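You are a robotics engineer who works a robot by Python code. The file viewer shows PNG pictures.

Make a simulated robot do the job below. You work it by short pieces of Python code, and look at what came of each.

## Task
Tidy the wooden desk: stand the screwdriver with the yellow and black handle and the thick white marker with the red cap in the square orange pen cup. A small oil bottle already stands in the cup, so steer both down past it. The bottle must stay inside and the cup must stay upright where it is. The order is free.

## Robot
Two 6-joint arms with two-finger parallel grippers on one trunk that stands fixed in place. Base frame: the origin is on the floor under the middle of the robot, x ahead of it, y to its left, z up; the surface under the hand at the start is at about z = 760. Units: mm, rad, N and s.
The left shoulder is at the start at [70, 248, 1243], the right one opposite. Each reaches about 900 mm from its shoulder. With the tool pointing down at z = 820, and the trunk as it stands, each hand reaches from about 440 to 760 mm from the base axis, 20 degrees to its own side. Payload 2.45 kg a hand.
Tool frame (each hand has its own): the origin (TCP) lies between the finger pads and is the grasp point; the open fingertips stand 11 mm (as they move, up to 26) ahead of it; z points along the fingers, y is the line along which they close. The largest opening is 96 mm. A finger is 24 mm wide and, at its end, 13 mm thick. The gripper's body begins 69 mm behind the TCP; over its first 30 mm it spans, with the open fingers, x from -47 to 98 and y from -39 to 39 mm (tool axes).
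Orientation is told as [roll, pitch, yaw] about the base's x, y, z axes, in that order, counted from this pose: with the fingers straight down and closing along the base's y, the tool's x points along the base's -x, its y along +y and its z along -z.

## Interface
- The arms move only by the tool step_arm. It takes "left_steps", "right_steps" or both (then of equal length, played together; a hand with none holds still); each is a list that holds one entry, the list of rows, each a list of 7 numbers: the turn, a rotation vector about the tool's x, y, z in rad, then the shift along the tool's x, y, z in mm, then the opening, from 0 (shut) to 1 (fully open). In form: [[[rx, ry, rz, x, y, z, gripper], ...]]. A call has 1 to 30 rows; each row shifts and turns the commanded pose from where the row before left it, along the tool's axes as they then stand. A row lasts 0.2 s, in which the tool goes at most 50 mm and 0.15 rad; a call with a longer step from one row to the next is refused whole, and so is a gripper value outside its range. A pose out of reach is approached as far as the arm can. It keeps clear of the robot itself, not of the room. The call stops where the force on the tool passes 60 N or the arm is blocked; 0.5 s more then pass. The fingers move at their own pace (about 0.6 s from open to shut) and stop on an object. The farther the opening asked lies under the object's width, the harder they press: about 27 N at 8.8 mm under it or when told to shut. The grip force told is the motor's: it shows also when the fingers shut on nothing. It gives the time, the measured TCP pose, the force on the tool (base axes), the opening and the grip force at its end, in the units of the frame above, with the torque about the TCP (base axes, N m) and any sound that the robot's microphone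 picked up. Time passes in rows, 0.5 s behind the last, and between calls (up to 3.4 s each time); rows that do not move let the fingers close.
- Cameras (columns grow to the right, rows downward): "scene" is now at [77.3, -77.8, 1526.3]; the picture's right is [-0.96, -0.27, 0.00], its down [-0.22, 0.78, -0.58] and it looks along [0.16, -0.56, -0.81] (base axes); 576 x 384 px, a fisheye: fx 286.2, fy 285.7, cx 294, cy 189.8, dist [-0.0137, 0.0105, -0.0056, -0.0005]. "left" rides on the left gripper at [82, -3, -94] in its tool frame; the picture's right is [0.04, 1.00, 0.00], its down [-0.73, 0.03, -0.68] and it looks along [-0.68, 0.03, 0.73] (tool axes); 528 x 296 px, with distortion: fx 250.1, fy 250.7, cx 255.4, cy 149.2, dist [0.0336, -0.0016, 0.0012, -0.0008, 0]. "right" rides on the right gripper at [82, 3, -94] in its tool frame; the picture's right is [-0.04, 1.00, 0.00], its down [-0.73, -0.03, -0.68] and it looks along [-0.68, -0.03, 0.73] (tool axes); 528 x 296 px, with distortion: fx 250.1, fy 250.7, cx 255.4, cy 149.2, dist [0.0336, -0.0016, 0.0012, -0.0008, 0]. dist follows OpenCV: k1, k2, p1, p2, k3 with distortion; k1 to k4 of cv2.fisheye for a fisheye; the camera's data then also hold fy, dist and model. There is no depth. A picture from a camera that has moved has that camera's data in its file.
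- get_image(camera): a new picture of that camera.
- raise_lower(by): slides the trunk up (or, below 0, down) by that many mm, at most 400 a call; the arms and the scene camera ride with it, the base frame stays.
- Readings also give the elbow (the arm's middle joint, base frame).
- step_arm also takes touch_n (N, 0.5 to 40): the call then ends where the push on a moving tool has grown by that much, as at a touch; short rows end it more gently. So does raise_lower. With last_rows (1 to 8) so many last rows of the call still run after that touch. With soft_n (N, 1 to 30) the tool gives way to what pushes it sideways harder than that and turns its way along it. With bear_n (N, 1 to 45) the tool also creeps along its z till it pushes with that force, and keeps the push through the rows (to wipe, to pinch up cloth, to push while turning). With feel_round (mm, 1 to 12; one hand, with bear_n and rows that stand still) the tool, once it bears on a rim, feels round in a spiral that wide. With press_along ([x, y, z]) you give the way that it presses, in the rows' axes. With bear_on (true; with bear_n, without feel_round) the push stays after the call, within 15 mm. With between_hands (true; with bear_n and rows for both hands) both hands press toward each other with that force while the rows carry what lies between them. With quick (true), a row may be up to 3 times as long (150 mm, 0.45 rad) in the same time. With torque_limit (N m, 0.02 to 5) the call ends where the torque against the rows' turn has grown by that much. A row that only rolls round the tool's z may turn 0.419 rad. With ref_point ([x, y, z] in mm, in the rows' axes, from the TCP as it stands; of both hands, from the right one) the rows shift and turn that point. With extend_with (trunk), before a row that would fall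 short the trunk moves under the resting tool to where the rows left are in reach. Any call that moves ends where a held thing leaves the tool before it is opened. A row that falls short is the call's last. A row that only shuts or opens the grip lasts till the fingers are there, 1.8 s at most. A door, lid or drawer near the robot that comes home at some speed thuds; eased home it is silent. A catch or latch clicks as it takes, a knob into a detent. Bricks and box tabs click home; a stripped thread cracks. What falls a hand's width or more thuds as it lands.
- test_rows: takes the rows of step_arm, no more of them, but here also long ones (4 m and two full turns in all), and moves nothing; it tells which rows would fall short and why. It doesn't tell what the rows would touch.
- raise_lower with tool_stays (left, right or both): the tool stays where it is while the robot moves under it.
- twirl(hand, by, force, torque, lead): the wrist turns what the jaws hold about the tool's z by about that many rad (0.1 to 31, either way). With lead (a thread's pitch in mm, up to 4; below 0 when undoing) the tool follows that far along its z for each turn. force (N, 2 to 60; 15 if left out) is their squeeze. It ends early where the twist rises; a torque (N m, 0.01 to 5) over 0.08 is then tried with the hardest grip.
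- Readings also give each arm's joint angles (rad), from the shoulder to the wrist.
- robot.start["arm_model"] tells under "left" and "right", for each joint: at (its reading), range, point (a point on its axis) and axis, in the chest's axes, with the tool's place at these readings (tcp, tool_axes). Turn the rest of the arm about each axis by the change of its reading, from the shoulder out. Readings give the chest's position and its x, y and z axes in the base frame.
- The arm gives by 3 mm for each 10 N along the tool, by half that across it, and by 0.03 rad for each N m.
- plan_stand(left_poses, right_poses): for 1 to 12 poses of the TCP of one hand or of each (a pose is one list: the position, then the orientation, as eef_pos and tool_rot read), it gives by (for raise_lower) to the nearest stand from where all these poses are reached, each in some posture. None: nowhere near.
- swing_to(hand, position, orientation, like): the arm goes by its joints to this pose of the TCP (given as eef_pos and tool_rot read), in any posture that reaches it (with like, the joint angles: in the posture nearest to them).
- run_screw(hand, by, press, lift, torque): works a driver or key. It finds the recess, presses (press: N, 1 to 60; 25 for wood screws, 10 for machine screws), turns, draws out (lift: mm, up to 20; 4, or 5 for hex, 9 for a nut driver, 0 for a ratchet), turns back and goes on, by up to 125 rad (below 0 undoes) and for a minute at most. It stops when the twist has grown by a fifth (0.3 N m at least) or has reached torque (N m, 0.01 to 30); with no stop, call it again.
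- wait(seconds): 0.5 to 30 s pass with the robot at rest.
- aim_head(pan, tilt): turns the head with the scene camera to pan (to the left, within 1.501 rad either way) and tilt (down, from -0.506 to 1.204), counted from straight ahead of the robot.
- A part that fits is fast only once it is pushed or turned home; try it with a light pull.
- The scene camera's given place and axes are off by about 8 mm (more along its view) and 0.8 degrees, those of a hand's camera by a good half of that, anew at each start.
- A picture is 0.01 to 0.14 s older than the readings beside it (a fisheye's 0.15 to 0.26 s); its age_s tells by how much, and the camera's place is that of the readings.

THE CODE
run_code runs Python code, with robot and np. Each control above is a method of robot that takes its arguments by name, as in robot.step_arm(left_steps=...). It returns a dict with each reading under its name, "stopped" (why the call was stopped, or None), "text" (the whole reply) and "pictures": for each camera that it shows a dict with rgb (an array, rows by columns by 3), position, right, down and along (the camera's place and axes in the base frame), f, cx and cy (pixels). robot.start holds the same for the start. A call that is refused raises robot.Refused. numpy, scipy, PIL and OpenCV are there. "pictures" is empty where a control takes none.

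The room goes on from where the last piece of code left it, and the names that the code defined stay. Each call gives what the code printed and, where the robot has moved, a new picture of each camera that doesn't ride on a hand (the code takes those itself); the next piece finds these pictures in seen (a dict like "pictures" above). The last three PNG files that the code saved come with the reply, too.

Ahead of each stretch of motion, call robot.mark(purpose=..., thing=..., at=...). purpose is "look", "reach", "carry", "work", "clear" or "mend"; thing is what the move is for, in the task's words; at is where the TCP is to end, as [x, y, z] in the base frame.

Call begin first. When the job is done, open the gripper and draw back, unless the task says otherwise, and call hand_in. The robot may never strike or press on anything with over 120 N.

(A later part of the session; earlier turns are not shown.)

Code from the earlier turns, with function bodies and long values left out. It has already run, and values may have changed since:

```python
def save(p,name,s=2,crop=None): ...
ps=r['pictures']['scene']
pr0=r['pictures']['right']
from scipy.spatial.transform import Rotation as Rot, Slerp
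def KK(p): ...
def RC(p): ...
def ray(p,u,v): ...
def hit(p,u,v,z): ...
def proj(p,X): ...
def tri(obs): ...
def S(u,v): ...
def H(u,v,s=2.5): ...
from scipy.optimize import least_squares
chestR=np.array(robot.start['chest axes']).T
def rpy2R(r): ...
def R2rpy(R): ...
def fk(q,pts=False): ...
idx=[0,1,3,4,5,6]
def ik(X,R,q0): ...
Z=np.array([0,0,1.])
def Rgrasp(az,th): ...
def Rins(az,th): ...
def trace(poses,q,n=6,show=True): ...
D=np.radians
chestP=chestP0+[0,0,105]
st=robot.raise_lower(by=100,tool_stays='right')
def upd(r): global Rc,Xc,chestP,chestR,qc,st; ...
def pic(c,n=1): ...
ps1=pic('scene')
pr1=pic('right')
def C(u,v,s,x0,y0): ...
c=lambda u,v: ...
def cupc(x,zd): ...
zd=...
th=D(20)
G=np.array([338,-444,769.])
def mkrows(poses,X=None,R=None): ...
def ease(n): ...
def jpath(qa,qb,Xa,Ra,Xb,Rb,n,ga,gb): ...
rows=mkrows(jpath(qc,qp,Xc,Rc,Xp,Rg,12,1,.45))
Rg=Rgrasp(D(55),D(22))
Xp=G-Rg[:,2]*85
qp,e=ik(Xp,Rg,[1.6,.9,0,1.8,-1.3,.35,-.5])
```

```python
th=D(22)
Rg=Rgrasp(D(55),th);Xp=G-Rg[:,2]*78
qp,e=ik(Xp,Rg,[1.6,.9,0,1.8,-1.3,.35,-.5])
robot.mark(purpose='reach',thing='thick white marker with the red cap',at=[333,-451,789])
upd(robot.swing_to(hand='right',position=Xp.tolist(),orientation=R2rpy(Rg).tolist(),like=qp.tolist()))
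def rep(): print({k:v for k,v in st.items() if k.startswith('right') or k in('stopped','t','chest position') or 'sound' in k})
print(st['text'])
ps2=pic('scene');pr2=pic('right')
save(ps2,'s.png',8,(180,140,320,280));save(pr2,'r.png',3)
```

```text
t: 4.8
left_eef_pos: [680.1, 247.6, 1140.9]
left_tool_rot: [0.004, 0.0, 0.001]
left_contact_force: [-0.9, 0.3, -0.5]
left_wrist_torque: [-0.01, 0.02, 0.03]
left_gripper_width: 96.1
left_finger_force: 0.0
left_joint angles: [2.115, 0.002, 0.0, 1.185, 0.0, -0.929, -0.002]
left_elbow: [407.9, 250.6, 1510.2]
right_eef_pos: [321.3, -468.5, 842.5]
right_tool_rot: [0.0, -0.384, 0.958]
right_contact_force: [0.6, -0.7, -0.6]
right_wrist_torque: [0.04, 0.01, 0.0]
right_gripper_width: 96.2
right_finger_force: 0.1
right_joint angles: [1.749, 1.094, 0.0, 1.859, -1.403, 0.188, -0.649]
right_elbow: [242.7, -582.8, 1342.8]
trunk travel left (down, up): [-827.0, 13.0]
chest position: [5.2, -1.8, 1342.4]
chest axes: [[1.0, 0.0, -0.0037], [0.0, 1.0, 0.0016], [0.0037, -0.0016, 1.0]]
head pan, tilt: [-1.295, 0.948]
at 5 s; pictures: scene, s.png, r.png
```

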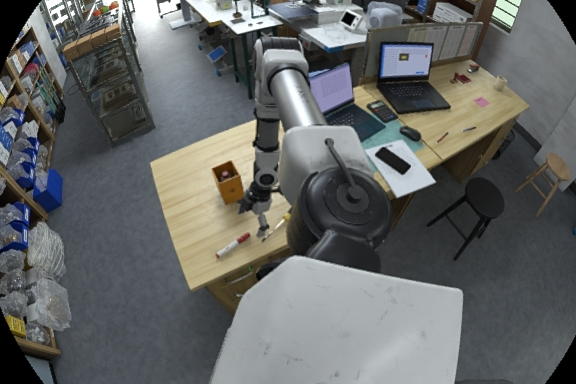

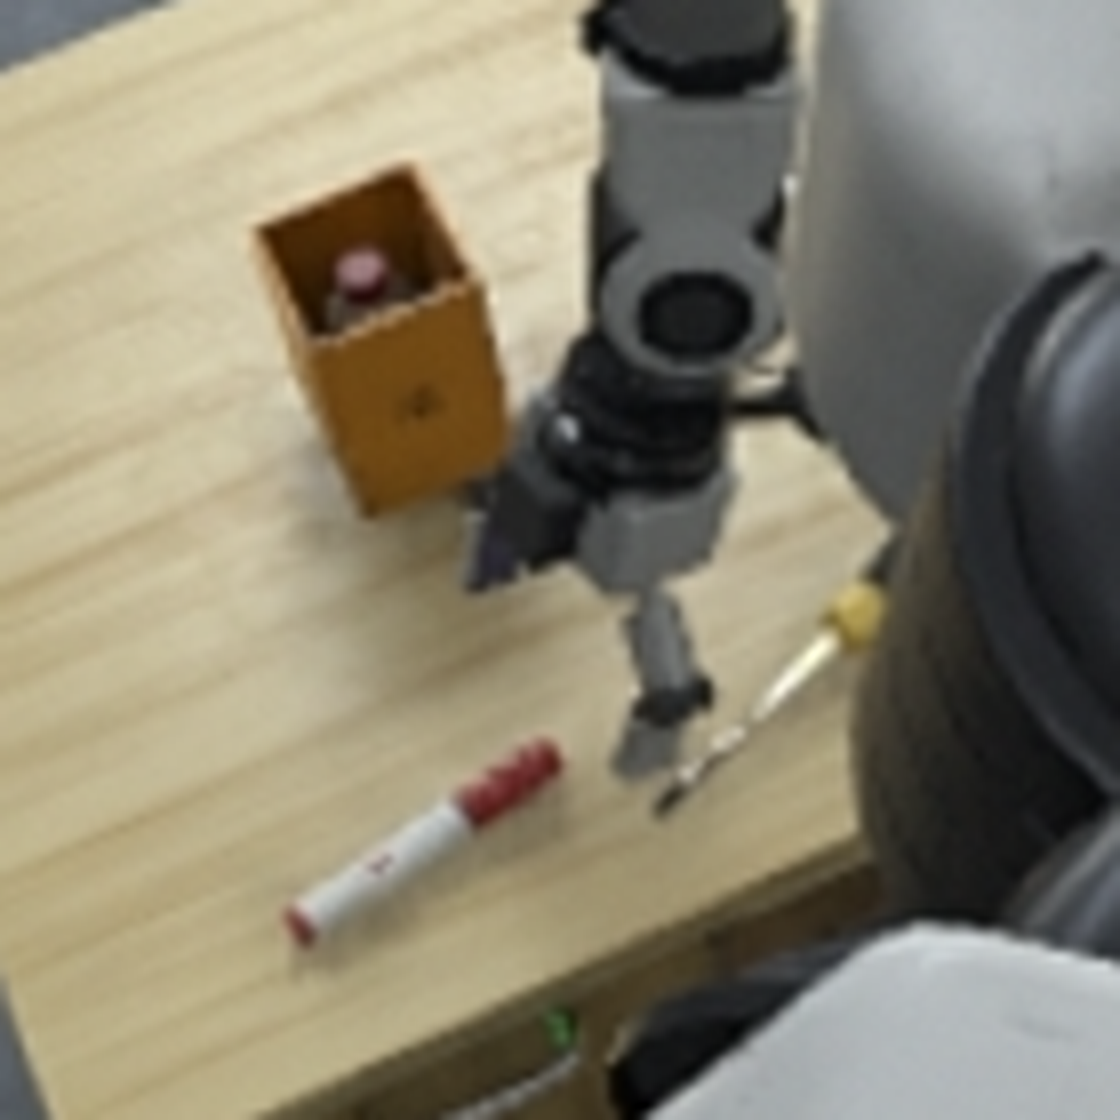

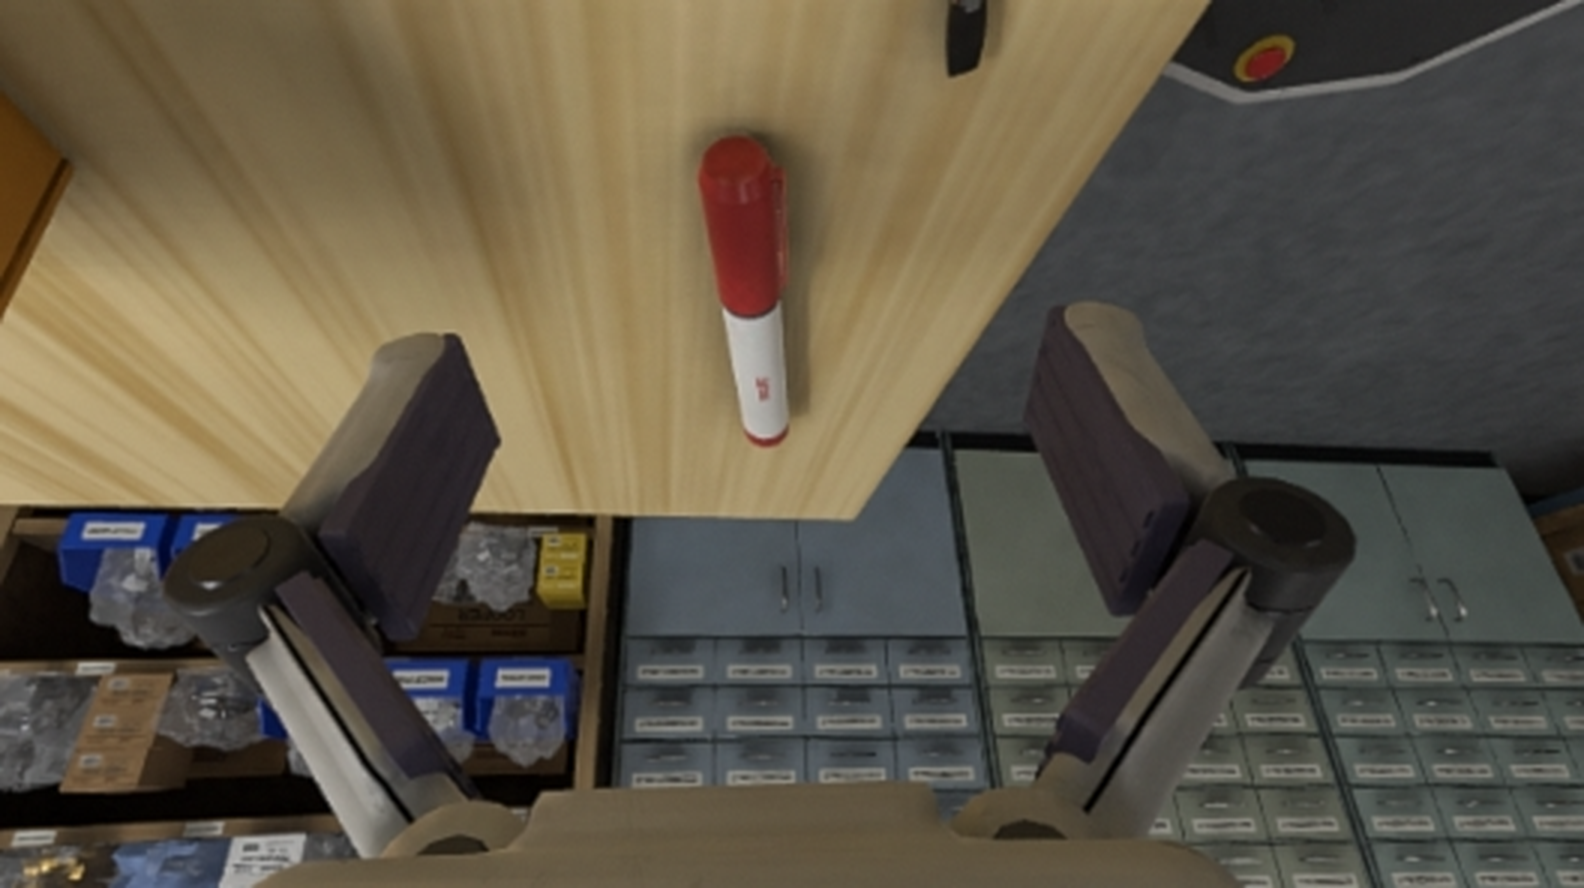

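```python
h3=lambda u,v:H(u,v,3)
s8=lambda u,v:C(u,v,8,180,140)
pr2['tool']=(Xc.copy(),Rc.copy())
def corr(p,x):
    R=RC(p);Rn=R@Rot.from_rotvec(x[:3]).as_matrix();q=dict(p)
    q['position']=np.array(p['position'])+R@x[3:6];q['right'],q['down'],q['along']=Rn.T;return q
OBS=[(ps,'dc',S(251,950)),(ps,'df',S(61,287)),(ps,(1,-1,0),S(452,493)),(ps,(-1,-1,0),S(556,453)),(ps,'me',S(396,767)),(ps,'mc',S(578,647)),(ps,'tip',S(646,688)),
(pr0,'dc',H(937,142)),(pr0,'df',H(430,551)),(pr0,'me',H(723,86)),
(pr1,(-1,-1,0),c(607,92)),(pr1,(1,-1,0),c(962,340)),(pr1,(-1,-1,1),c(247,398)),(pr1,(-1,1,1),c(112,705)),(pr1,'bt',c(482,652)),
(ps1,'dc',S(305,1002)),(ps1,'df',S(102,365)),
(ps2,(1,1,1),s8(249,229)),(ps2,(-1,1,1),s8(415,160)),(ps2,(-1,-1,1),s8(482,274)),(ps2,(1,-1,1),s8(305,348)),(ps2,(1,-1,0),s8(363,520)),(ps2,'bt',s8(360,271)),(ps2,'me',s8(293,927)),(ps2,'mc',s8(558,752)),(ps2,'tip',s8(657,810)),
(pr2,'dc',h3(855,520)),(pr2,(-1,-1,0),h3(74,162)),(pr2,'mc',h3(735,157)),(pr2,'me',h3(767,429)),(pr2,'tip',h3(963,72))]
PTS={'dc':[450,-215,755],'df':[890,-650,755],'me':[408,-350,765],'mc':[333,-455,765],'tip':[288,-443,760],'bt':[480,-630,845]}
ONDESK=['dc','df']
FING=[((1,-1),h3(457,335)),((-1,-1),h3(500,440)),((1,1),h3(1052,307)),((-1,1),h3(1025,418))]
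ZD=(760,8)
def BA():
    global xh,xs,cup,zd,PP
    names=list(PTS)
    def f(x):
        xh,xs,cup,zd,fw,fz=x[:6],x[6:12],x[12:17],x[17],x[18],x[19]
        P=cupc(cup,zd);P.update({n:x[20+3*i:23+3*i] for i,n in enumerate(names)})
        r=[]
        for p,n,uv in OBS:
            sc=p['model']=='fisheye'
            r+=list((proj(corr(p,xs if sc else xh),P[n])[0]-uv)/(.5 if sc else .8))
        X,R=pr2['tool']
        for (i,j),uv in FING: r+=list((proj(corr(pr2,xh),X+R@[i*fw,j*48.1,fz])[0]-uv)/1.5)
        r+=list(xh[:3]/D(.35))+list(xh[3:]/3)+list(xs[:3]/D(.6))+list(xs[3:]/6)+[(zd-ZD[0])/ZD[1],(fw-11)/1.5,(fz-11)/1.5]+[(P[n][2]-zd)/.5 for n in ONDESK]
        return np.array(r)
    s=least_squares(f,np.r_[np.zeros(12),460,-605,.79,78,129,757,11,11,np.concatenate([PTS[n] for n in names])],x_scale='jac')
    x=s.x;xh,xs,cup,zd=x[:6],x[6:12],x[12:17],x[17];PP={n:x[20+3*i:23+3*i] for i,n in enumerate(names)}
    sd=np.sqrt(np.diag(np.linalg.inv(s.jac.T@s.jac)))
    print('hand',np.degrees(xh[:3]),xh[3:],'scene',np.degrees(xs[:3]),xs[3:]);print('cup',cup,sd[12:17],'zd',zd,sd[17],x[18:20]);print(PP);print('rms',np.sqrt(np.mean(s.fun**2)),'max',np.abs(s.fun).max(),np.abs(s.fun).argmax()//2)
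BA()
def cupxy(X):
    an=cup[2];d=np.array(X)[:2]-cup[:2];return np.array([d@[np.cos(an),np.sin(an)],d@[np.sin(an),-np.cos(an)]])
print('bottle in cup',cupxy(PP['bt']))
d=PP['me']-PP['mc'];print(np.linalg.norm(d),np.degrees(np.arctan2(d[1],d[0])))
p=corr(pr2,xh);zm=zd+9
print('cap w',np.linalg.norm(hit(p,*h3(703,200),zm)-hit(p,*h3(775,198),zm)),'with clip',np.linalg.norm(hit(p,*h3(703,200),zm)-hit(p,*h3(787,198),zm)),'body',np.linalg.norm(hit(p,*h3(726,330),zm)-hit(p,*h3(783,328),zm)))
```

```text
hand [-2.095  2.829  3.534] [-4.301 -0.382 -9.976] scene [-1.204  0.856  1.593] [-12.393  -3.702   9.417]
cup [ 434.142 -557.609    0.692   68.487  125.902] [0.96  0.981 0.009 0.728 0.936] zd 803.8053183258955 1.189239631549253 [13.04   7.424]
{'dc': array([ 444.217, -203.684,  800.252]), 'df': array([ 831.087, -611.371,  803.867]), 'me': array([ 412.958, -332.042,  773.724]), 'mc': array([ 336.249, -447.054,  758.294]), 'tip': array([ 282.081, -431.603,  757.701]), 'bt': array([ 451.446, -578.951,  888.426])}
rms 3.6757553025358547 max 17.09193008044881 26
bottle in cup [-0.292 27.474]
139.1043905343798 56.29804819338852
cap w 12.16281138233621 with clip 14.219578989086035 body 12.551731377786972
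at 5 s; pictures: none, as the robot has not moved
```

```python
OBS[27]=(pr2,(1,-1,0),h3(74,162))
BA()
print('bottle in cup',cupxy(PP['bt']))
d=PP['me']-PP['mc'];print(np.linalg.norm(d),np.degrees(np.arctan2(d[1],d[0])))
p=corr(pr2,xh);zm=zd+9
print('cap w',np.linalg.norm(hit(p,*h3(703,200),zm)-hit(p,*h3(775,198),zm)),'with clip',np.linalg.norm(hit(p,*h3(703,200),zm)-hit(p,*h3(787,198),zm)),'body',np.linalg.norm(hit(p,*h3(726,330),zm)-hit(p,*h3(783,328),zm)))
for uv in [(735,157),(739,200),(754.5,329),(767,429)]: print(hit(p,*h3(*uv),zm),hit(pr2,*h3(*uv),zm))
save(pr2,'r.png',8,(200,30,300,160))
```

```text
hand [-0.018  0.361  0.411] [2.42  3.056 0.998] scene [ 0.014  0.282 -0.292] [-1.79  -1.291  7.328]
cup [ 461.763 -598.584    0.789   77.63   130.157] [1.306 1.244 0.009 0.879 1.071] zd 759.2632510218465 1.4411186325271852 [11.666 10.167]
{'dc': array([ 450.15 , -211.629,  759.209]), 'df': array([ 885.719, -642.394,  759.26 ]), 'me': array([ 408.806, -346.422,  769.124]), 'mc': array([ 334.241, -457.215,  767.38 ]), 'tip': array([ 285.101, -443.872,  765.514]), 'bt': array([ 468.91 , -604.827,  866.936])}
rms 0.5355318071207016 max 1.4172636123523716 15
bottle in cup [0.61  9.471]
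133.55920463848776 56.05898828071786
cap w 17.32156734150502 with clip 20.210408390894408 body 17.51625652324068
[ 333.856 -457.868  768.263] [ 334.154 -463.791  768.263]
[ 341.497 -447.057  768.263] [ 341.679 -453.203  768.263]
[ 372.036 -401.97   768.263] [ 371.739 -409.067  768.263]
[ 410.212 -345.256  768.263] [ 409.284 -353.596  768.263]
at 5 s; pictures: r.png
```

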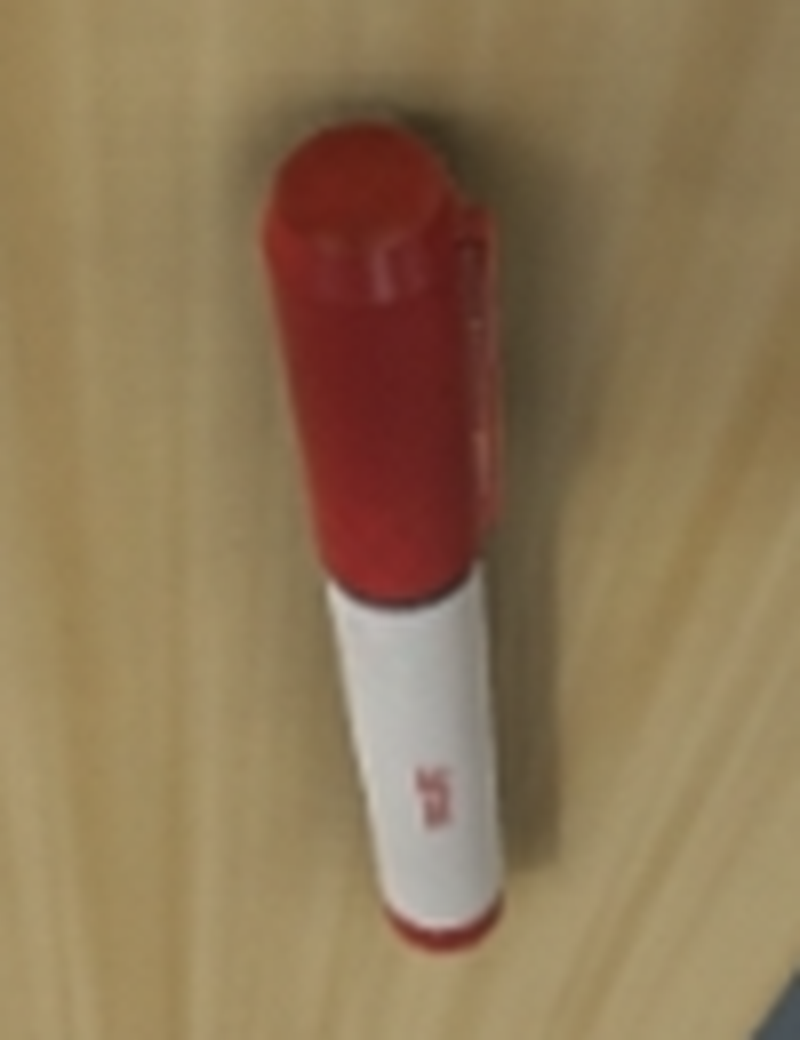

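```python
def line(Xa,Ra,Xb,Rb,n,ga,gb,gf=1.):
    sl=Slerp([0,1],Rot.from_matrix([Ra,Rb]))
    return [(Xa+(Xb-Xa)*s,sl(min(s,1)).as_matrix(),ga+(gb-ga)*min(1,(i+1)/n/gf)) for i,s in enumerate(ease(n))]
am=D(55.9);a=np.array([np.cos(am),np.sin(am),0]);Rg=Rgrasp(am,th)
Xg=np.array([333.9,-457.9,789.2])+6.5*a+1.0*Rg[:,1]
robot.mark(purpose='reach',thing='thick white marker with the red cap',at=Xg.tolist())
rows=mkrows(line(Xc,Rc,Xg,Rg,6,1,.36,.6))
upd(robot.step_arm(right_steps=[rows],touch_n=4));rep();print(Xg)
pr3=pic('right');pr3['tool']=(Xc.copy(),Rc.copy());save(pr3,'r.png',3)
```

```text
{'stopped': "stopped in row 6 (right hand): the force on the tool changed by as much as was asked; the commanded pose now lies on the row's line, as far along as the tool got", 't': 8.0, 'right_eef_pos': [336.1, -450.7, 787.9], 'right_tool_rot': [0.001, -0.383, 0.976], 'right_contact_force': [0.7, 0.7, 0.4], 'right_wrist_torque': [-0.02, -0.02, 0.02], 'right_gripper_width': 33.8, 'right_finger_force': 0.1, 'right_joint angles': [1.499, 0.827, 0.0, 1.719, -1.349, 0.436, -0.501], 'right_elbow': [319.8, -523.9, 1295.0], "right joints allow a turn about the tool's z of": [3.491, -2.443], 'chest position': [5.0, -2.0, 1341.2]}
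[ 336.716 -451.957  789.2  ]
at 8 s; pictures: scene, r.png
```

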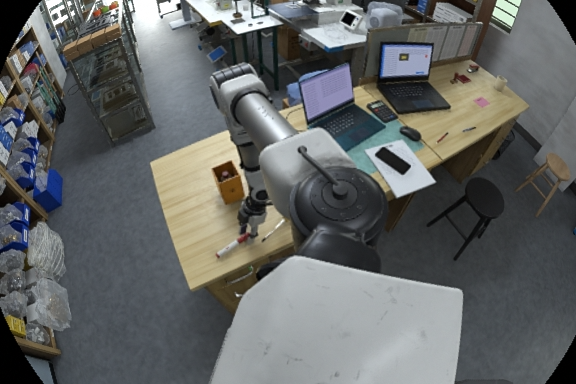

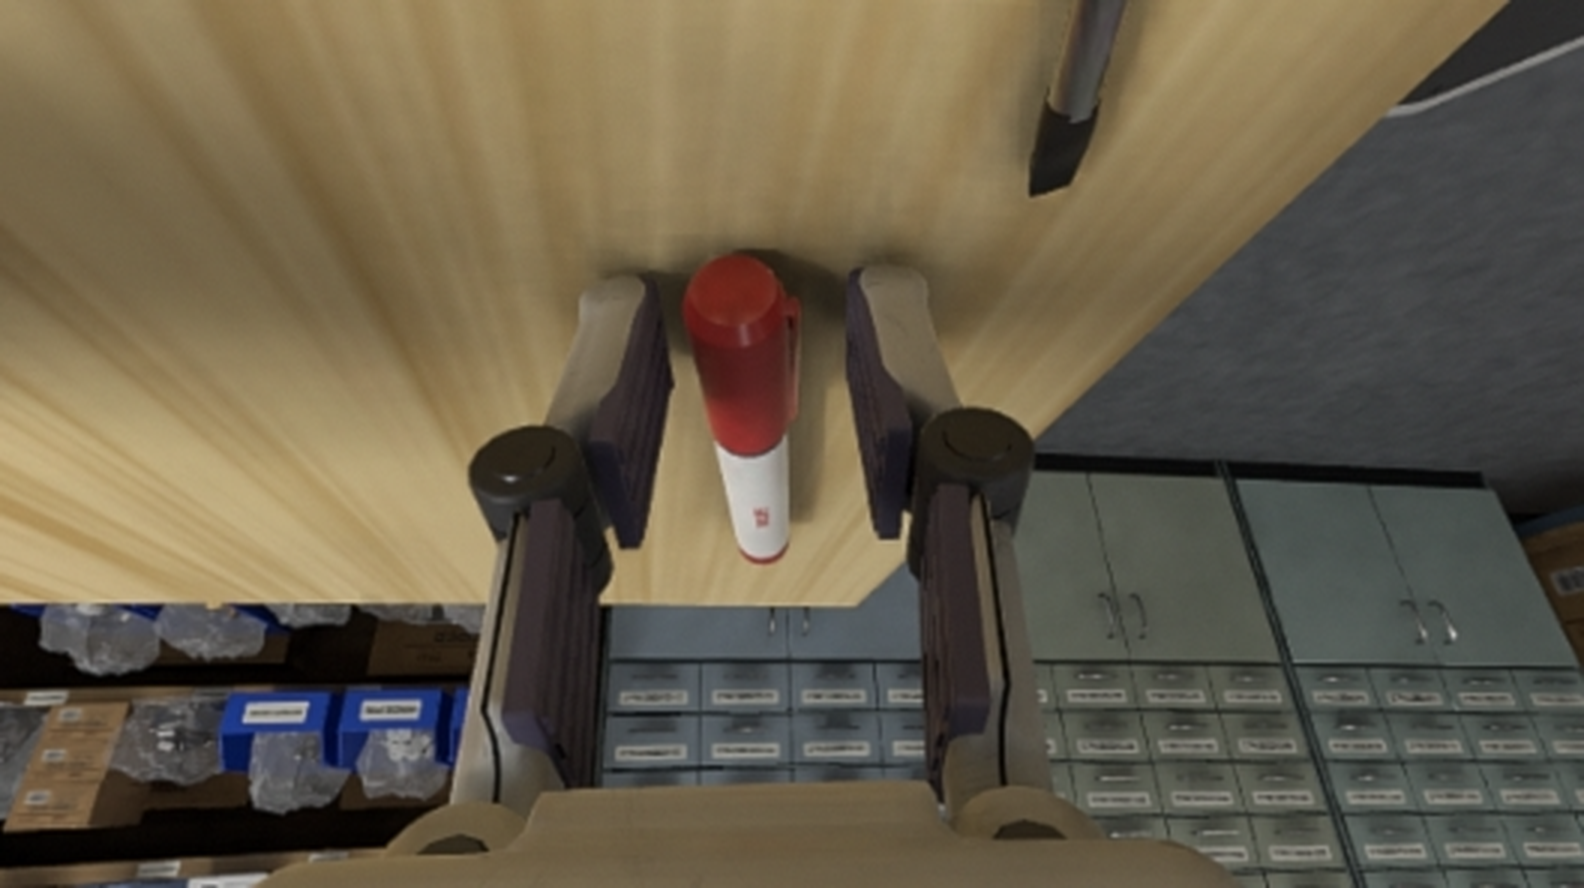

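```python
Xn=Xc+[0,0,.8]-0.9*Rc[:,1]
rows=mkrows([(Xn,Rc,.25),(Xn,Rc,0),(Xn,Rc,0)])
upd(robot.step_arm(right_steps=[rows]));rep()
pr4=pic('right');pr4['tool']=(Xc.copy(),Rc.copy());save(pr4,'r.png',6,(150,50,350,220))
```

```text
{'stopped': None, 't': 9.3, 'right_eef_pos': [338.5, -451.4, 788.4], 'right_tool_rot': [0.004, -0.383, 0.976], 'right_contact_force': [0.9, 0.4, -0.1], 'right_mean force': [-0.26, 0.01, 0.19], 'right_wrist_torque': [0.02, 0.0, 0.0], 'right_gripper_width': 20.1, 'right_finger_force': 26.7, 'right_joint angles': [1.503, 0.827, 0.0, 1.714, -1.368, 0.433, -0.48], 'right_elbow': [320.5, -524.4, 1295.5], "right joints allow a turn about the tool's z of": [3.491, -2.443], 'chest position': [5.0, -2.2, 1341.2]}
at 9 s; pictures: scene, r.png
```

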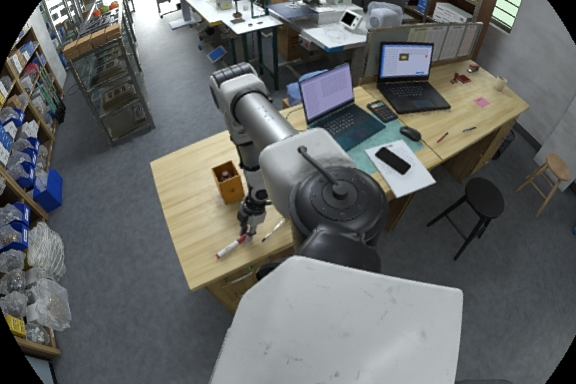

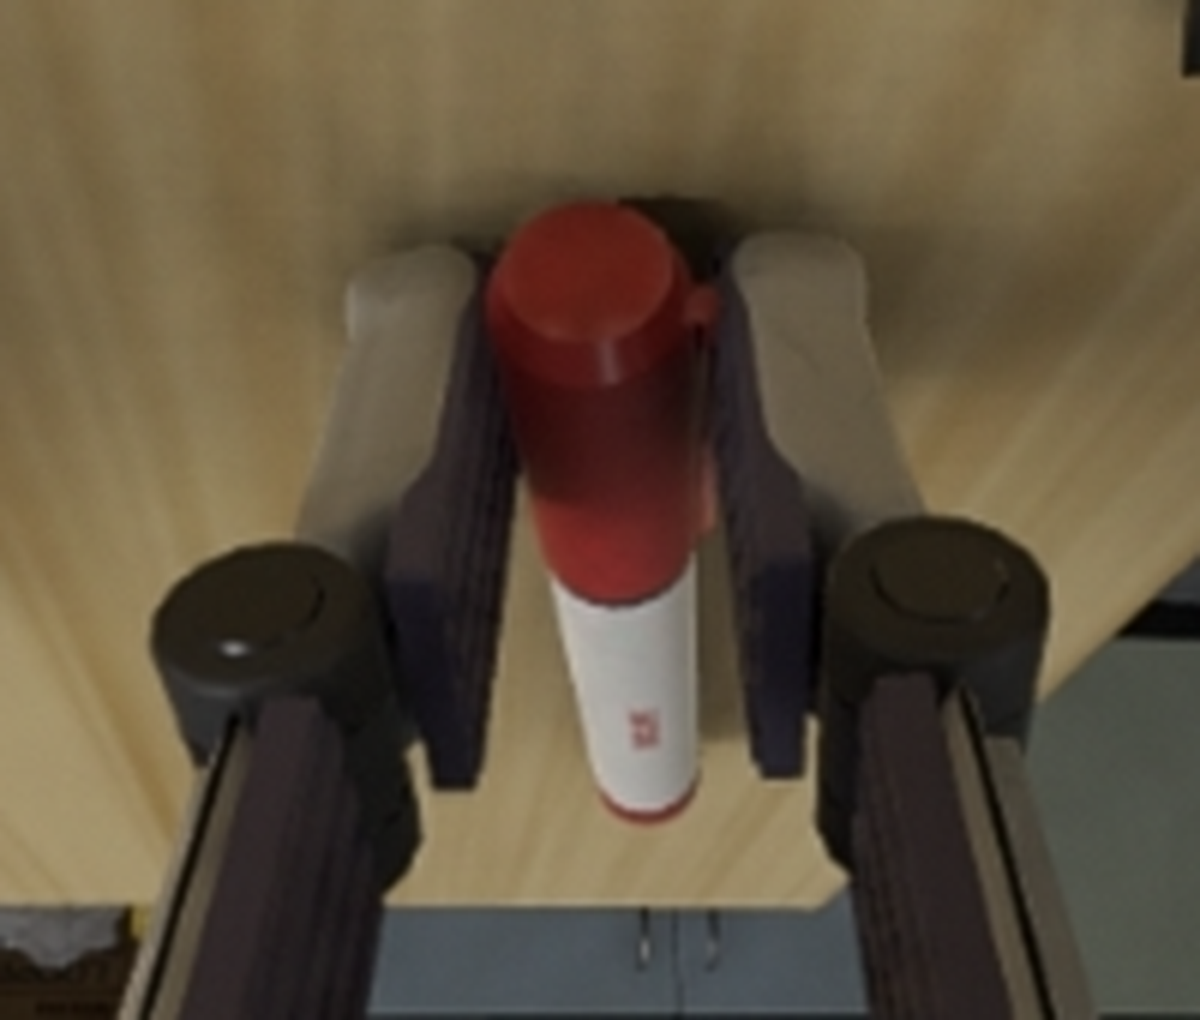

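```python
mtop=Rc.T@(np.array([333.9,-457.9,768.3])-Xc); mtop[1]=-1.3
p=corr(pr4,xh); mb=hit(p,*C(650,788,6,150,50),768.3); print(mb,Rc.T@(mb-Xc))
mbot=Rc.T@(np.array([333.9,-457.9,768.3])+135*a-Xc); mbot[1]=(Rc.T@(mb-Xc))[1]
print(mtop,mbot)
def cupP(u,v,z):
    an=cup[2];return np.array([cup[0]+u*np.cos(an)+v*np.sin(an),cup[1]+u*np.sin(an)-v*np.cos(an),z])
def unit(v): return np.array(v)/np.linalg.norm(v)
def align(R,dt,dw):
    v=unit(R@dt);dw=unit(dw);ax=np.cross(v,dw);s=np.linalg.norm(ax)
    return Rot.from_rotvec(ax/s*np.arctan2(s,v@dw)).as_matrix()@R if s>1e-9 else R
rim=zd+cup[4]
dn=unit(cupP(9,-22.5,765)-cupP(20.5,-21.5,rim))
Ri=align(Rins(D(-110),th),mbot-mtop,dn)
Xi=cupP(20.5,-21.5,rim)-dn*22-Ri@mbot
def box(x0,x1,y0,y1,z0,z1,n=4): return np.array([[x,y,z] for x in np.linspace(x0,x1,n) for y in np.linspace(y0,y1,n) for z in np.linspace(z0,z1,n)])
def handpts(w): return np.vstack([box(-12,12,w/2,w/2+13,-15,26),box(-12,12,-w/2-13,-w/2,-15,26),box(-20,20,-w/2-30,w/2+30,-69,-15),box(-47,98,-39,39,-99,-69,6),box(-50,115,-50,50,-200,-99,6)])
def cupdist(P):
    an=cup[2];d=P[:,:2]-cup[:2];u=np.abs(d@[np.cos(an),np.sin(an)])-cup[3]/2;v=np.abs(d@[np.sin(an),-np.cos(an)])-cup[3]/2;w=P[:,2]-rim
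    return np.linalg.norm(np.maximum(np.c_[u,v,w],0),axis=1).min()
def bez(P,s):
    P=[np.array(x,float) for x in P]
    while len(P)>1:P=[a_+(b_-a_)*s for a_,b_ in zip(P[:-1],P[1:])]
    return P[0]
def check(poses,obj=None,w=22):
    q=qc.copy()
    for X,R,g in poses:
        q,e=ik(X,R,q);hp=X+handpts(w)@R.T
        o='' if obj is None else ('obj z %.0f cup %.0f'%((X+obj@R.T)[:,2].min(),cupdist(X+obj@R.T)))
        print(X.round(),q[idx].round(2),round(e,3),'hand z %.0f cup %.0f'%(hp[:,2].min(),cupdist(hp)),o)
sl=Slerp([0,1],Rot.from_matrix([Rc,Ri]))
poses=[(bez([Xc,Xc+[10,10,110],Xi+[-15,60,5],Xi],s),sl(np.clip((s-.05)/.95,0,1)).as_matrix(),0) for s in ease(20)]
check(poses,np.linspace(mtop,mbot,10))
rows=mkrows(poses);print(np.linalg.norm(np.array(rows)[:,:3],axis=1).max(),np.linalg.norm(np.array(rows)[:,3:6],axis=1).max())
print(robot.test_rows(right_steps=[rows])['text'])
```

```text
[ 412.101 -337.688  768.3  ] [-118.102    2.479   69.263]
[14.896 -1.3   15.669] [-110.323    2.479   66.119]
[ 339. -451.  796.] [ 1.53  0.83  1.72 -1.38  0.41 -0.46] 0.0 hand z 768 cup 88 obj z 776 cup 149
[ 341. -450.  807.] [ 1.57  0.86  1.75 -1.37  0.37 -0.5 ] 0.0 hand z 778 cup 87 obj z 786 cup 149
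[ 344. -450.  820.] [ 1.64  0.87  1.81 -1.15  0.27 -0.73] 0.0 hand z 791 cup 87 obj z 790 cup 146
[ 348. -450.  835.] [ 1.71  0.87  1.87 -0.67  0.19 -1.2 ] 0.0 hand z 807 cup 85 obj z 796 cup 143
[ 354. -451.  853.] [ 1.79  0.85  1.92  0.09  0.19 -1.94] 0.0 hand z 825 cup 88 obj z 803 cup 138
[ 361. -452.  872.] [ 1.85  0.82  1.96  0.64  0.26 -2.44] 0.0 hand z 845 cup 91 obj z 811 cup 130
[ 371. -455.  893.] [ 1.91  0.76  1.98  0.94  0.35 -2.69] 0.0 hand z 865 cup 86 obj z 820 cup 121
[ 381. -459.  914.] [ 1.95  0.69  1.99  1.16  0.44 -2.85] 0.0 hand z 885 cup 86 obj z 830 cup 111
[ 393. -464.  935.] [ 1.99  0.61  1.98  1.34  0.53 -2.97] 0.0 hand z 906 cup 79 obj z 841 cup 104
[ 406. -470.  955.] [ 2.01  0.53  1.95  1.49  0.62 -3.07] 0.0 hand z 926 cup 78 obj z 852 cup 98
[ 419. -477.  974.] [ 2.01  0.46  1.91  1.61  0.71 -3.16] 0.0 hand z 945 cup 81 obj z 862 cup 93
[ 431. -484.  991.] [ 2.01  0.4   1.86  1.69  0.8  -3.23] 0.0 hand z 962 cup 87 obj z 872 cup 85
[ 442. -493. 1005.] [ 1.99  0.35  1.81  1.75  0.9  -3.28] 0.0 hand z 977 cup 95 obj z 882 cup 75
[ 452. -501. 1016.] [ 1.97  0.32  1.75  1.78  0.99 -3.33] 0.0 hand z 989 cup 104 obj z 890 cup 61
[ 460. -509. 1025.] [ 1.94  0.29  1.7   1.79  1.08 -3.36] 0.0 hand z 999 cup 112 obj z 896 cup 46
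[ 466. -517. 1030.] [ 1.9   0.27  1.65  1.79  1.16 -3.38] 0.0 hand z 1007 cup 118 obj z 902 cup 30
[ 471. -525. 1034.] [ 1.87  0.26  1.61  1.78  1.22 -3.4 ] 0.0 hand z 1012 cup 123 obj z 906 cup 20
[ 474. -531. 1036.] [ 1.84  0.26  1.57  1.76  1.28 -3.41] 0.0 hand z 1015 cup 125 obj z 909 cup 19
[ 476. -537. 1036.] [ 1.81  0.25  1.54  1.75  1.32 -3.42] 0.0 hand z 1015 cup 127 obj z 910 cup 21
[ 477. -541. 1036.] [ 1.79  0.25  1.51  1.74  1.36 -3.43] 0.0 hand z 1011 cup 127 obj z 911 cup 22
0.11748746979895318 24.802979280538292
right hand would fall short: row 11, 12, 13, 14, 15, 16, 18 (row 11: joint 6 at its end (1 is at the shoulder); short by 25.0 mm and 0.122 rad; another posture of the arm reaches the last pose; with extend_with the robot looks for a place from which the rows are in reach)
at 9 s; pictures: scene
```

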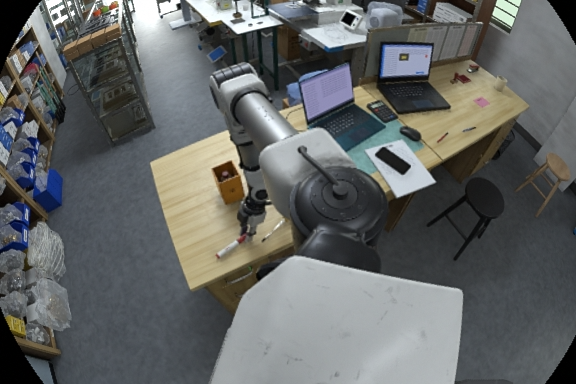

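```python
Xi=cupP(20.5,-21.5,rim)-dn*28-Ri@mbot
qi,e=ik(Xi,Ri,[1.8,.25,0,1.5,-1.4,-1.36,-.3]);print(qi,e)
Xl=Xc+[6,4,38];ql,e=ik(Xl,Rc,qc);print(ql)
def jcheck(qa,qb,obj=None,w=22,n=13):
    for s in np.linspace(0,1,n):
        X,R,P=fk(qa+(qb-qa)*s,True);hp=X+handpts(w)@R.T
        o='' if obj is None else ('obj z %.0f cup %.0f '%((X+obj@R.T)[:,2].min(),cupdist(X+obj@R.T))+str((X+R@obj[-1]).round()))
        print(X.round(),'hand z %.0f cup %.0f'%(hp[:,2].min(),cupdist(hp)),o)
jcheck(ql,qi,np.linspace(mtop,mbot,10))
```

```text
[ 1.803  0.255  0.     1.522 -1.405 -1.363 -0.29 ] 1.7242484285671734e-15
[ 1.651  0.909  0.     1.806 -1.373  0.306 -0.535]
[ 345. -447.  826.] hand z 798 cup 87 obj z 806 cup 148 [ 413. -341.  806.]
[ 345. -456.  822.] hand z 793 cup 75 obj z 787 cup 141 [ 405. -348.  787.]
[ 347. -468.  822.] hand z 793 cup 61 obj z 771 cup 131 [ 397. -360.  771.]
[ 351. -481.  826.] hand z 798 cup 51 obj z 760 cup 118 [ 391. -377.  760.]
[ 358. -495.  834.] hand z 804 cup 45 obj z 755 cup 103 [ 387. -398.  755.]
[ 367. -509.  847.] hand z 815 cup 45 obj z 755 cup 85 [ 386. -421.  755.]
[ 378. -523.  864.] hand z 832 cup 29 obj z 760 cup 67 [ 389. -447.  760.]
[ 391. -534.  885.] hand z 853 cup 17 obj z 772 cup 48 [ 395. -472.  772.]
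[ 407. -543.  910.] hand z 879 cup 10 obj z 790 cup 35 [ 404. -497.  790.]
[ 424. -549.  939.] hand z 910 cup 20 obj z 814 cup 26 [ 415. -520.  814.]
[ 442. -551.  971.] hand z 944 cup 55 obj z 843 cup 16 [ 430. -540.  843.]
[ 460. -548. 1006.] hand z 982 cup 93 obj z 878 cup 2 [ 446. -556.  878.]
[ 478. -540. 1042.] hand z 1017 cup 133 obj z 917 cup 28 [ 463. -567.  917.]
at 9 s; pictures: none, as the robot has not moved
```

```python
def wpath(qa,qb,Xa,Ra,Xb,Rb,ctrl,n,ga,gb,wf=lambda s:s):
    Fa,Fb=fk(qa),fk(qb);out=[];q=qa.copy()
    da=Xa-Fa[0];db=Xb-Fb[0];ra=Rot.from_matrix(Ra@Fa[1].T).as_rotvec();rb=Rot.from_matrix(Rb@Fb[1].T).as_rotvec()
    for s in ease(n):
        X=bez([Xa,*ctrl,Xb],s);q[4:]=(qa+(qb-qa)*wf(s))[4:]
        def f(x):
            qq=q.copy();qq[[0,1,3]]=x;return fk(qq)[0]+da*(1-s)+db*s-X
        so=least_squares(f,q[[0,1,3]]);q[[0,1,3]]=so.x
        if np.linalg.norm(so.fun)>1: print('miss',s,so.fun)
        out.append((X,(Rot.from_rotvec(ra*(1-s)+rb*s)*Rot.from_matrix(fk(q)[1])).as_matrix(),ga+(gb-ga)*s))
    return out
Xi=cupP(20.5,-21.5,rim)-dn*22-Ri@mbot
qi,e=ik(Xi,Ri,qi)
poses=wpath(qc,qi,Xc,Rc,Xi,Ri,[Xc+[5,0,135],Xi+[-30,45,8]],20,0,0)
check(poses,np.linspace(mtop,mbot,10))
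rows=mkrows(poses);print(np.linalg.norm(np.array(rows)[:,:3],axis=1).max(),np.linalg.norm(np.array(rows)[:,3:6],axis=1).max())
for dy in [0,.01,-.01,.02,-.02,.04,-.04]:
    pp=[(X,R@Rot.from_rotvec([0,dy,0]).as_matrix(),g) for X,R,g in poses]
    print(dy,robot.test_rows(right_steps=[mkrows(pp)])['text'][:150])
```

```text
miss 0.3672949016875158 [ 2.414  1.412 -3.303]
miss 0.4330696604879307 [ 3.665  2.131 -4.592]
miss 0.49999999999999994 [ 1.567  0.917 -1.798]
[ 339. -451.  798.] [ 1.54  0.84  1.73 -1.39  0.39 -0.44] 0.0 hand z 769 cup 89 obj z 777 cup 150
[ 340. -452.  810.] [ 1.59  0.87  1.76 -1.39  0.34 -0.43] 0.0 hand z 781 cup 89 obj z 788 cup 149
[ 342. -453.  825.] [ 1.66  0.91  1.8  -1.4   0.27 -0.42] 0.0 hand z 796 cup 89 obj z 802 cup 148
[ 346. -454.  843.] [ 1.73  0.96  1.84 -1.41  0.19 -0.4 ] 0.0 hand z 813 cup 91 obj z 819 cup 145
[ 351. -456.  862.] [ 1.83  1.03  1.87 -1.45  0.11 -0.35] 0.0 hand z 832 cup 96 obj z 838 cup 141
[ 357. -459.  883.] [ 1.93  1.11  1.9  -2.04  0.01  0.25] 0.0 hand z 852 cup 91 obj z 861 cup 135
[ 366. -462.  904.] [ 2.06  1.24  1.93 -4.4   0.09  2.62] 0.0 hand z 873 cup 87 obj z 884 cup 125
[ 375. -467.  926.] [ 2.23  1.39  1.94 -4.54  0.26  2.74] 0.0 hand z 894 cup 87 obj z 905 cup 115
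[ 387. -473.  947.] [ 2.28  1.3   1.94 -4.55  0.39  2.75] 0.0 hand z 916 cup 86 obj z 920 cup 110
[ 399. -479.  966.] [ 2.29  1.17  1.94 -4.52  0.47  2.75] 0.0 hand z 936 cup 83 obj z 925 cup 106
[ 411. -486.  983.] [ 2.43  1.32  1.92 -4.5   0.56  2.76] 0.0 hand z 953 cup 85 obj z 954 cup 107
[ 423. -494.  999.] [ 2.55  1.43  1.89 -4.49  0.65  2.77] 0.0 hand z 967 cup 89 obj z 977 cup 110
[ 434. -501. 1011.] [ 2.63  1.48  1.85 -4.44  0.71  2.76] 0.0 hand z 979 cup 95 obj z 991 cup 115
[ 445. -509. 1021.] [ 2.62  1.45  1.81 -4.32  0.69  2.71] 0.0 hand z 988 cup 101 obj z 1001 cup 119
[ 454. -516. 1028.] [ 2.58  1.39  1.75 -4.14  0.65  2.62] 0.0 hand z 994 cup 106 obj z 1008 cup 123
[ 461. -522. 1033.] [ 2.53  1.34  1.7  -3.94  0.64  2.52] 0.0 hand z 998 cup 109 obj z 1013 cup 126
[ 467. -528. 1035.] [ 2.47  1.29  1.65 -3.76  0.64  2.41] 0.0 hand z 1000 cup 111 obj z 1015 cup 127
[ 472. -533. 1036.] [ 2.42  1.25  1.59 -3.6   0.66  2.32] 0.0 hand z 1001 cup 112 obj z 1017 cup 128
[ 475. -538. 1037.] [ 2.37  1.21  1.55 -3.47  0.7   2.26] 0.0 hand z 1001 cup 112 obj z 1017 cup 129
[ 477. -541. 1036.] [ 2.34  1.19  1.51 -3.38  0.73  2.21] 0.0 hand z 1000 cup 111 obj z 1017 cup 128
0.16426684204692193 24.224928989082255
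0 right hand would fall short: row 13 (row 13: the arm can't take that pose from this posture; short by 19.0 mm and 0.087 rad; another posture of the ar
0.01 right hand would fall short: row 13 (row 13: the arm can't take that pose from this posture; short by 9.0 mm and 0.035 rad; another posture of the arm
-0.01 right hand would fall short: row 12, 13, 14 (row 12: the arm can't take that pose from this posture; short by 7.0 mm and 0.035 rad; another posture of
0.02 every row is in reach
-0.02 right hand would fall short: row 12, 13, 14 (row 12: the arm can't take that pose from this posture; short by 9.0 mm and 0.052 rad; another posture of
0.04 right hand would fall short: row 6, 7, 8, 9, 10, 11, 12, 13, 14, 15, 16, 17, 18, 19, 20 (row 6: the arm can't take that pose from this posture; short 
-0.04 right hand would fall short: row 7, 8, 9, 10, 11, 12, 13, 14, 15, 16, 17, 18, 19, 20 (row 7: the arm can't take that pose from this posture; short by
at 9 s; pictures: scene
```

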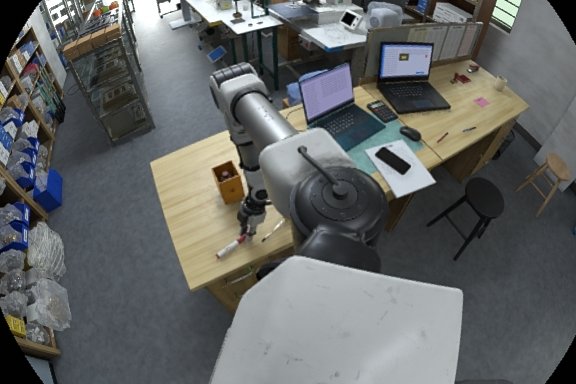

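```python
def qcurve(qa,qb,Xa,Ra,Xb,Rb,ctrl,rf=lambda s:s,wr=60,wq=40):
    Fa,Fb=fk(qa),fk(qb)
    da=Xa-Fa[0];db=Xb-Fb[0];ra=Rot.from_matrix(Ra@Fa[1].T).as_rotvec();rb=Rot.from_matrix(Rb@Fb[1].T).as_rotvec()
    sl=Slerp([0,1],Rot.from_matrix([Ra,Rb]));m=3
    def Q(x):
        L=[qa+(qb-qa)*k/(m+1) for k in range(m+2)]
        for k in range(m): L[k+1][idx]+=x[6*k:6*k+6]
        return L
    def pose(L,s):
        q=bez(L,s);X,R=fk(q);return X+da*(1-s)+db*s,(Rot.from_rotvec(ra*(1-s)+rb*s)*Rot.from_matrix(R)).as_matrix(),q
    def f(x):
        L=Q(x);r=[]
        for s in np.linspace(.05,.95,10):
            X,R,q=pose(L,s);r+=list(X-bez([Xa,*ctrl,Xb],s))+list(wr*Rot.from_matrix(R@sl(rf(s)).as_matrix().T).as_rotvec())
        return np.r_[r,x*np.tile([3,3,3,wq,3,wq/3],m)]
    L=Q(least_squares(f,np.zeros(6*m),max_nfev=25).x)
    return lambda s:pose(L,s)
def show(F,n,obj=None,w=22):
    for s in ease(n):
        X,R,q=F(s);hp=X+handpts(w)@R.T
        o='' if obj is None else ('obj z %.0f cup %.0f'%((X+obj@R.T)[:,2].min(),cupdist(X+obj@R.T)))
        print(X.round(),q[idx].round(2),'hand z %.0f cup %.0f'%(hp[:,2].min(),cupdist(hp)),o)
F=qcurve(qc,qi,Xc,Rc,Xi,Ri,[Xc+[8,0,125],Xi+[-30,45,5]],wr=150)
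show(F,20,np.linspace(mtop,mbot,10))
poses=[(*F(s)[:2],0) for s in ease(20)]
rows=mkrows(poses);print(np.linalg.norm(np.array(rows)[:,:3],axis=1).max(),np.linalg.norm(np.array(rows)[:,3:6],axis=1).max())
for dy in [0,.01,-.01,.02,-.02,.04,-.04]:
    pp=[(X,R@Rot.from_rotvec([dy,0,0]).as_matrix(),g) for X,R,g in poses]
    print(dy,robot.test_rows(right_steps=[mkrows(pp)])['text'][:150])
```

```text
[ 340. -454.  798.] [ 1.55  0.84  1.73 -1.4   0.35 -0.45] hand z 769 cup 84 obj z 773 cup 147
[ 342. -456.  810.] [ 1.61  0.86  1.76 -1.44  0.25 -0.42] hand z 780 cup 79 obj z 779 cup 144
[ 346. -457.  824.] [ 1.68  0.86  1.79 -1.48  0.13 -0.38] hand z 794 cup 75 obj z 786 cup 141
[ 350. -458.  840.] [ 1.75  0.85  1.82 -1.52  0.01 -0.32] hand z 810 cup 72 obj z 794 cup 137
[ 356. -458.  858.] [ 1.82  0.83  1.85 -1.56 -0.12 -0.27] hand z 829 cup 76 obj z 803 cup 132
[ 364. -460.  878.] [ 1.88  0.79  1.89 -1.58 -0.24 -0.21] hand z 850 cup 83 obj z 812 cup 125
[ 372. -463.  899.] [ 1.93  0.74  1.91 -1.59 -0.36 -0.15] hand z 870 cup 78 obj z 822 cup 116
[ 381. -468.  920.] [ 1.97  0.68  1.93 -1.59 -0.47 -0.1 ] hand z 891 cup 81 obj z 832 cup 107
[ 391. -474.  941.] [ 2.    0.61  1.94 -1.57 -0.57 -0.07] hand z 912 cup 78 obj z 843 cup 102
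[ 402. -480.  961.] [ 2.02  0.54  1.93 -1.55 -0.67 -0.05] hand z 933 cup 78 obj z 854 cup 96
[ 413. -487.  979.] [ 2.02  0.48  1.92 -1.52 -0.76 -0.05] hand z 951 cup 80 obj z 865 cup 88
[ 423. -495.  995.] [ 2.01  0.42  1.89 -1.49 -0.85 -0.06] hand z 966 cup 87 obj z 875 cup 79
[ 434. -502. 1008.] [ 2.    0.38  1.85 -1.47 -0.93 -0.09] hand z 980 cup 96 obj z 884 cup 66
[ 444. -509. 1018.] [ 1.98  0.34  1.8  -1.44 -1.01 -0.12] hand z 991 cup 105 obj z 891 cup 53
[ 453. -516. 1026.] [ 1.95  0.31  1.74 -1.42 -1.08 -0.16] hand z 1000 cup 112 obj z 898 cup 38
[ 460. -522. 1031.] [ 1.91  0.29  1.69 -1.41 -1.16 -0.2 ] hand z 1007 cup 118 obj z 902 cup 25
[ 466. -528. 1034.] [ 1.88  0.28  1.63 -1.4  -1.22 -0.23] hand z 1012 cup 122 obj z 906 cup 18
[ 471. -534. 1036.] [ 1.84  0.27  1.59 -1.4  -1.28 -0.26] hand z 1014 cup 125 obj z 908 cup 19
[ 475. -538. 1036.] [ 1.81  0.26  1.54 -1.4  -1.32 -0.28] hand z 1015 cup 127 obj z 910 cup 21
[ 477. -541. 1036.] [ 1.79  0.25  1.51 -1.4  -1.36 -0.29] hand z 1011 cup 127 obj z 911 cup 22
0.12018507233356356 23.96626143203224
0 every row is in reach
0.01 right hand would fall short: row 5, 6, 7, 8, 9, 10, 11, 12, 13, 14, 15, 16, 17, 18, 19 (row 5: the arm can't take that pose from this posture; short b
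-0.01 every row is in reach
0.02 right hand would fall short: row 4, 5, 6, 7, 8, 9, 10, 15, 16, 18 (row 4: the arm can't take that pose from this posture; short by 3.0 mm and 0.017 ra
-0.02 right hand would fall short: row 4, 5, 6, 7, 8, 9, 10, 11, 12, 13, 14, 15, 16, 17 (row 4: the arm can't take that pose from this posture; short by 4.0
0.04 right hand would fall short: row 5, 6, 7, 14, 15, 16, 17, 18, 20 (row 5: the arm can't take that pose from this posture; short by 17.0 mm and 0.07 rad
-0.04 right hand would fall short: row 5, 6, 7, 8, 9, 10, 11, 12, 13, 14, 15, 16, 17, 18, 19, 20 (row 5: joint 4 at its end (1 is at the shoulder); short by
at 9 s; pictures: scene
```

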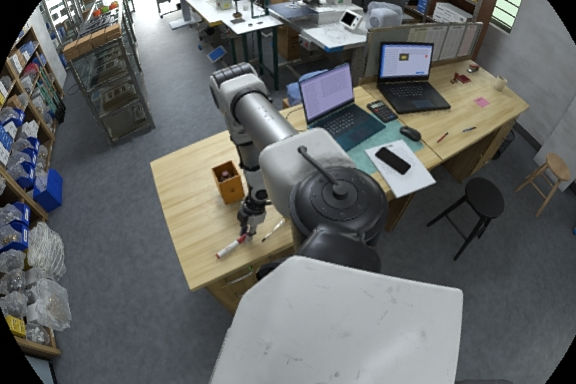

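```python
Xl=Xc+[4,1,30];ql,e=ik(Xl,Rc,qc);print(ql)
for s in [.4,.5,.6]:
    Xm,Rm,qm=F(s);print(s,Xm,qm)
    jcheck(ql,qm,np.linspace(mtop,mbot,10),n=7)
```

```text
[ 1.618  0.894  0.     1.781 -1.394  0.333 -0.504]
0.4 [ 386.259 -470.654  931.045] [ 1.985  0.647  0.     1.935 -1.581 -0.521 -0.082]
[ 342. -450.  818.] hand z 790 cup 86 obj z 798 cup 148 [ 411. -344.  798.]
[ 348. -443.  829.] hand z 799 cup 80 obj z 798 cup 149 [ 411. -335.  798.]
[ 354. -440.  843.] hand z 813 cup 76 obj z 800 cup 147 [ 411. -333.  800.]
[ 360. -442.  860.] hand z 830 cup 79 obj z 805 cup 141 [ 410. -338.  805.]
[ 366. -448.  880.] hand z 851 cup 86 obj z 812 cup 131 [ 412. -349.  812.]
[ 375. -458.  904.] hand z 875 cup 82 obj z 823 cup 117 [ 415. -367.  823.]
[ 384. -470.  932.] hand z 903 cup 82 obj z 839 cup 106 [ 421. -390.  839.]
0.5 [ 401.734 -480.308  961.38 ] [ 2.015  0.544  0.     1.933 -1.551 -0.669 -0.048]
[ 342. -450.  818.] hand z 790 cup 86 obj z 798 cup 148 [ 411. -344.  798.]
[ 350. -442.  830.] hand z 800 cup 77 obj z 796 cup 149 [ 411. -334.  796.]
[ 357. -440.  845.] hand z 816 cup 74 obj z 797 cup 144 [ 411. -333.  797.]
[ 366. -444.  866.] hand z 837 cup 78 obj z 802 cup 135 [ 411. -342.  802.]
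[ 375. -453.  892.] hand z 863 cup 81 obj z 813 cup 121 [ 414. -359.  813.]
[ 387. -466.  924.] hand z 894 cup 82 obj z 830 cup 105 [ 420. -385.  830.]
[ 400. -480.  962.] hand z 934 cup 80 obj z 855 cup 98 [ 430. -416.  855.]
0.6 [ 418.004 -490.914  987.649] [ 2.019  0.45   0.     1.902 -1.509 -0.804 -0.053]
[ 342. -450.  818.] hand z 790 cup 86 obj z 798 cup 148 [ 411. -344.  798.]
[ 351. -443.  829.] hand z 799 cup 74 obj z 792 cup 147 [ 411. -335.  792.]
[ 361. -443.  846.] hand z 816 cup 69 obj z 792 cup 139 [ 410. -337.  792.]
[ 371. -450.  870.] hand z 840 cup 76 obj z 797 cup 126 [ 411. -351.  797.]
[ 384. -462.  901.] hand z 871 cup 72 obj z 811 cup 107 [ 416. -375.  811.]
[ 399. -476.  940.] hand z 911 cup 70 obj z 835 cup 94 [ 425. -407.  835.]
[ 417. -491.  989.] hand z 960 cup 85 obj z 871 cup 85 [ 440. -444.  871.]
at 9 s; pictures: none, as the robot has not moved
```

```python
robot.mark(purpose='carry',thing='thick white marker with the red cap',at=(Xi+dn*130).tolist())
upd(robot.step_arm(right_steps=[mkrows(line(Xc,Rc,Xl,Rc,3,0,0))]));rep()
assert st['stopped'] is None and st['right_gripper_width']>14
pr5=pic('right')
dif=np.abs(pr5['rgb'][155:184,246:262].astype(float)/pr5['rgb'][155:184,246:262].mean()-pr4['rgb'][155:184,246:262]/pr4['rgb'][155:184,246:262].mean()).mean();print('change',dif)
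save(pr5,'r5.png',3)
assert dif<.12
Xm,Rm,qm=F(.5)
upd(robot.swing_to(hand='right',position=Xm.tolist(),orientation=R2rpy(Rm).tolist(),like=qm.tolist()));rep()
assert st['stopped'] is None and st['right_gripper_width']>14
ps6=pic('scene');pr6=pic('right');pr6['tool']=(Xc.copy(),Rc.copy())
rows=mkrows([(*F(.5+.5*s)[:2],0) for s in ease(10)])
t=robot.test_rows(right_steps=[rows])['text'];print(t);assert t.startswith('every')
upd(robot.step_arm(right_steps=[rows]));rep()
ps7=pic('scene',3);pr7=pic('right',3);pr7['tool']=(Xc.copy(),Rc.copy())
save(pr6,'r6.png',3);save(ps7,'s.png',5,(130,90,370,300));save(pr7,'r.png',3)
```

```text
{'stopped': None, 't': 10.4, 'right_eef_pos': [340.3, -449.8, 819.6], 'right_tool_rot': [0.006, -0.383, 0.978], 'right_contact_force': [-0.3, -0.1, 0.6], 'right_wrist_torque': [-0.01, 0.0, 0.02], 'right_gripper_width': 20.1, 'right_finger_force': 27.0, 'right_joint angles': [1.63, 0.913, 0.0, 1.799, -1.368, 0.323, -0.552], 'right_elbow': [302.1, -547.1, 1322.2], "right joints allow a turn about the tool's z of": [3.491, -2.443], 'chest position': [4.9, -2.3, 1341.2]}
change 0.025017577149062817
Traceback (most recent call last):
  File "code18", line 10, in <module>
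    upd(robot.swing_to(hand='right',position=Xm.tolist(),orientation=R2rpy(Rm).tolist(),like=qm.tolist()));rep()
        ~~~~~~~~~~~~~~^^^^^^^^^^^^^^^^^^^^^^^^^^^^^^^^^^^^^^^^^^^^^^^^^^^^^^^^^^^^^^^^^^^^^^^^^^^^^^^^^^^
Refused: it found no way there; nothing moved
at 10 s; pictures: scene, r5.png
```

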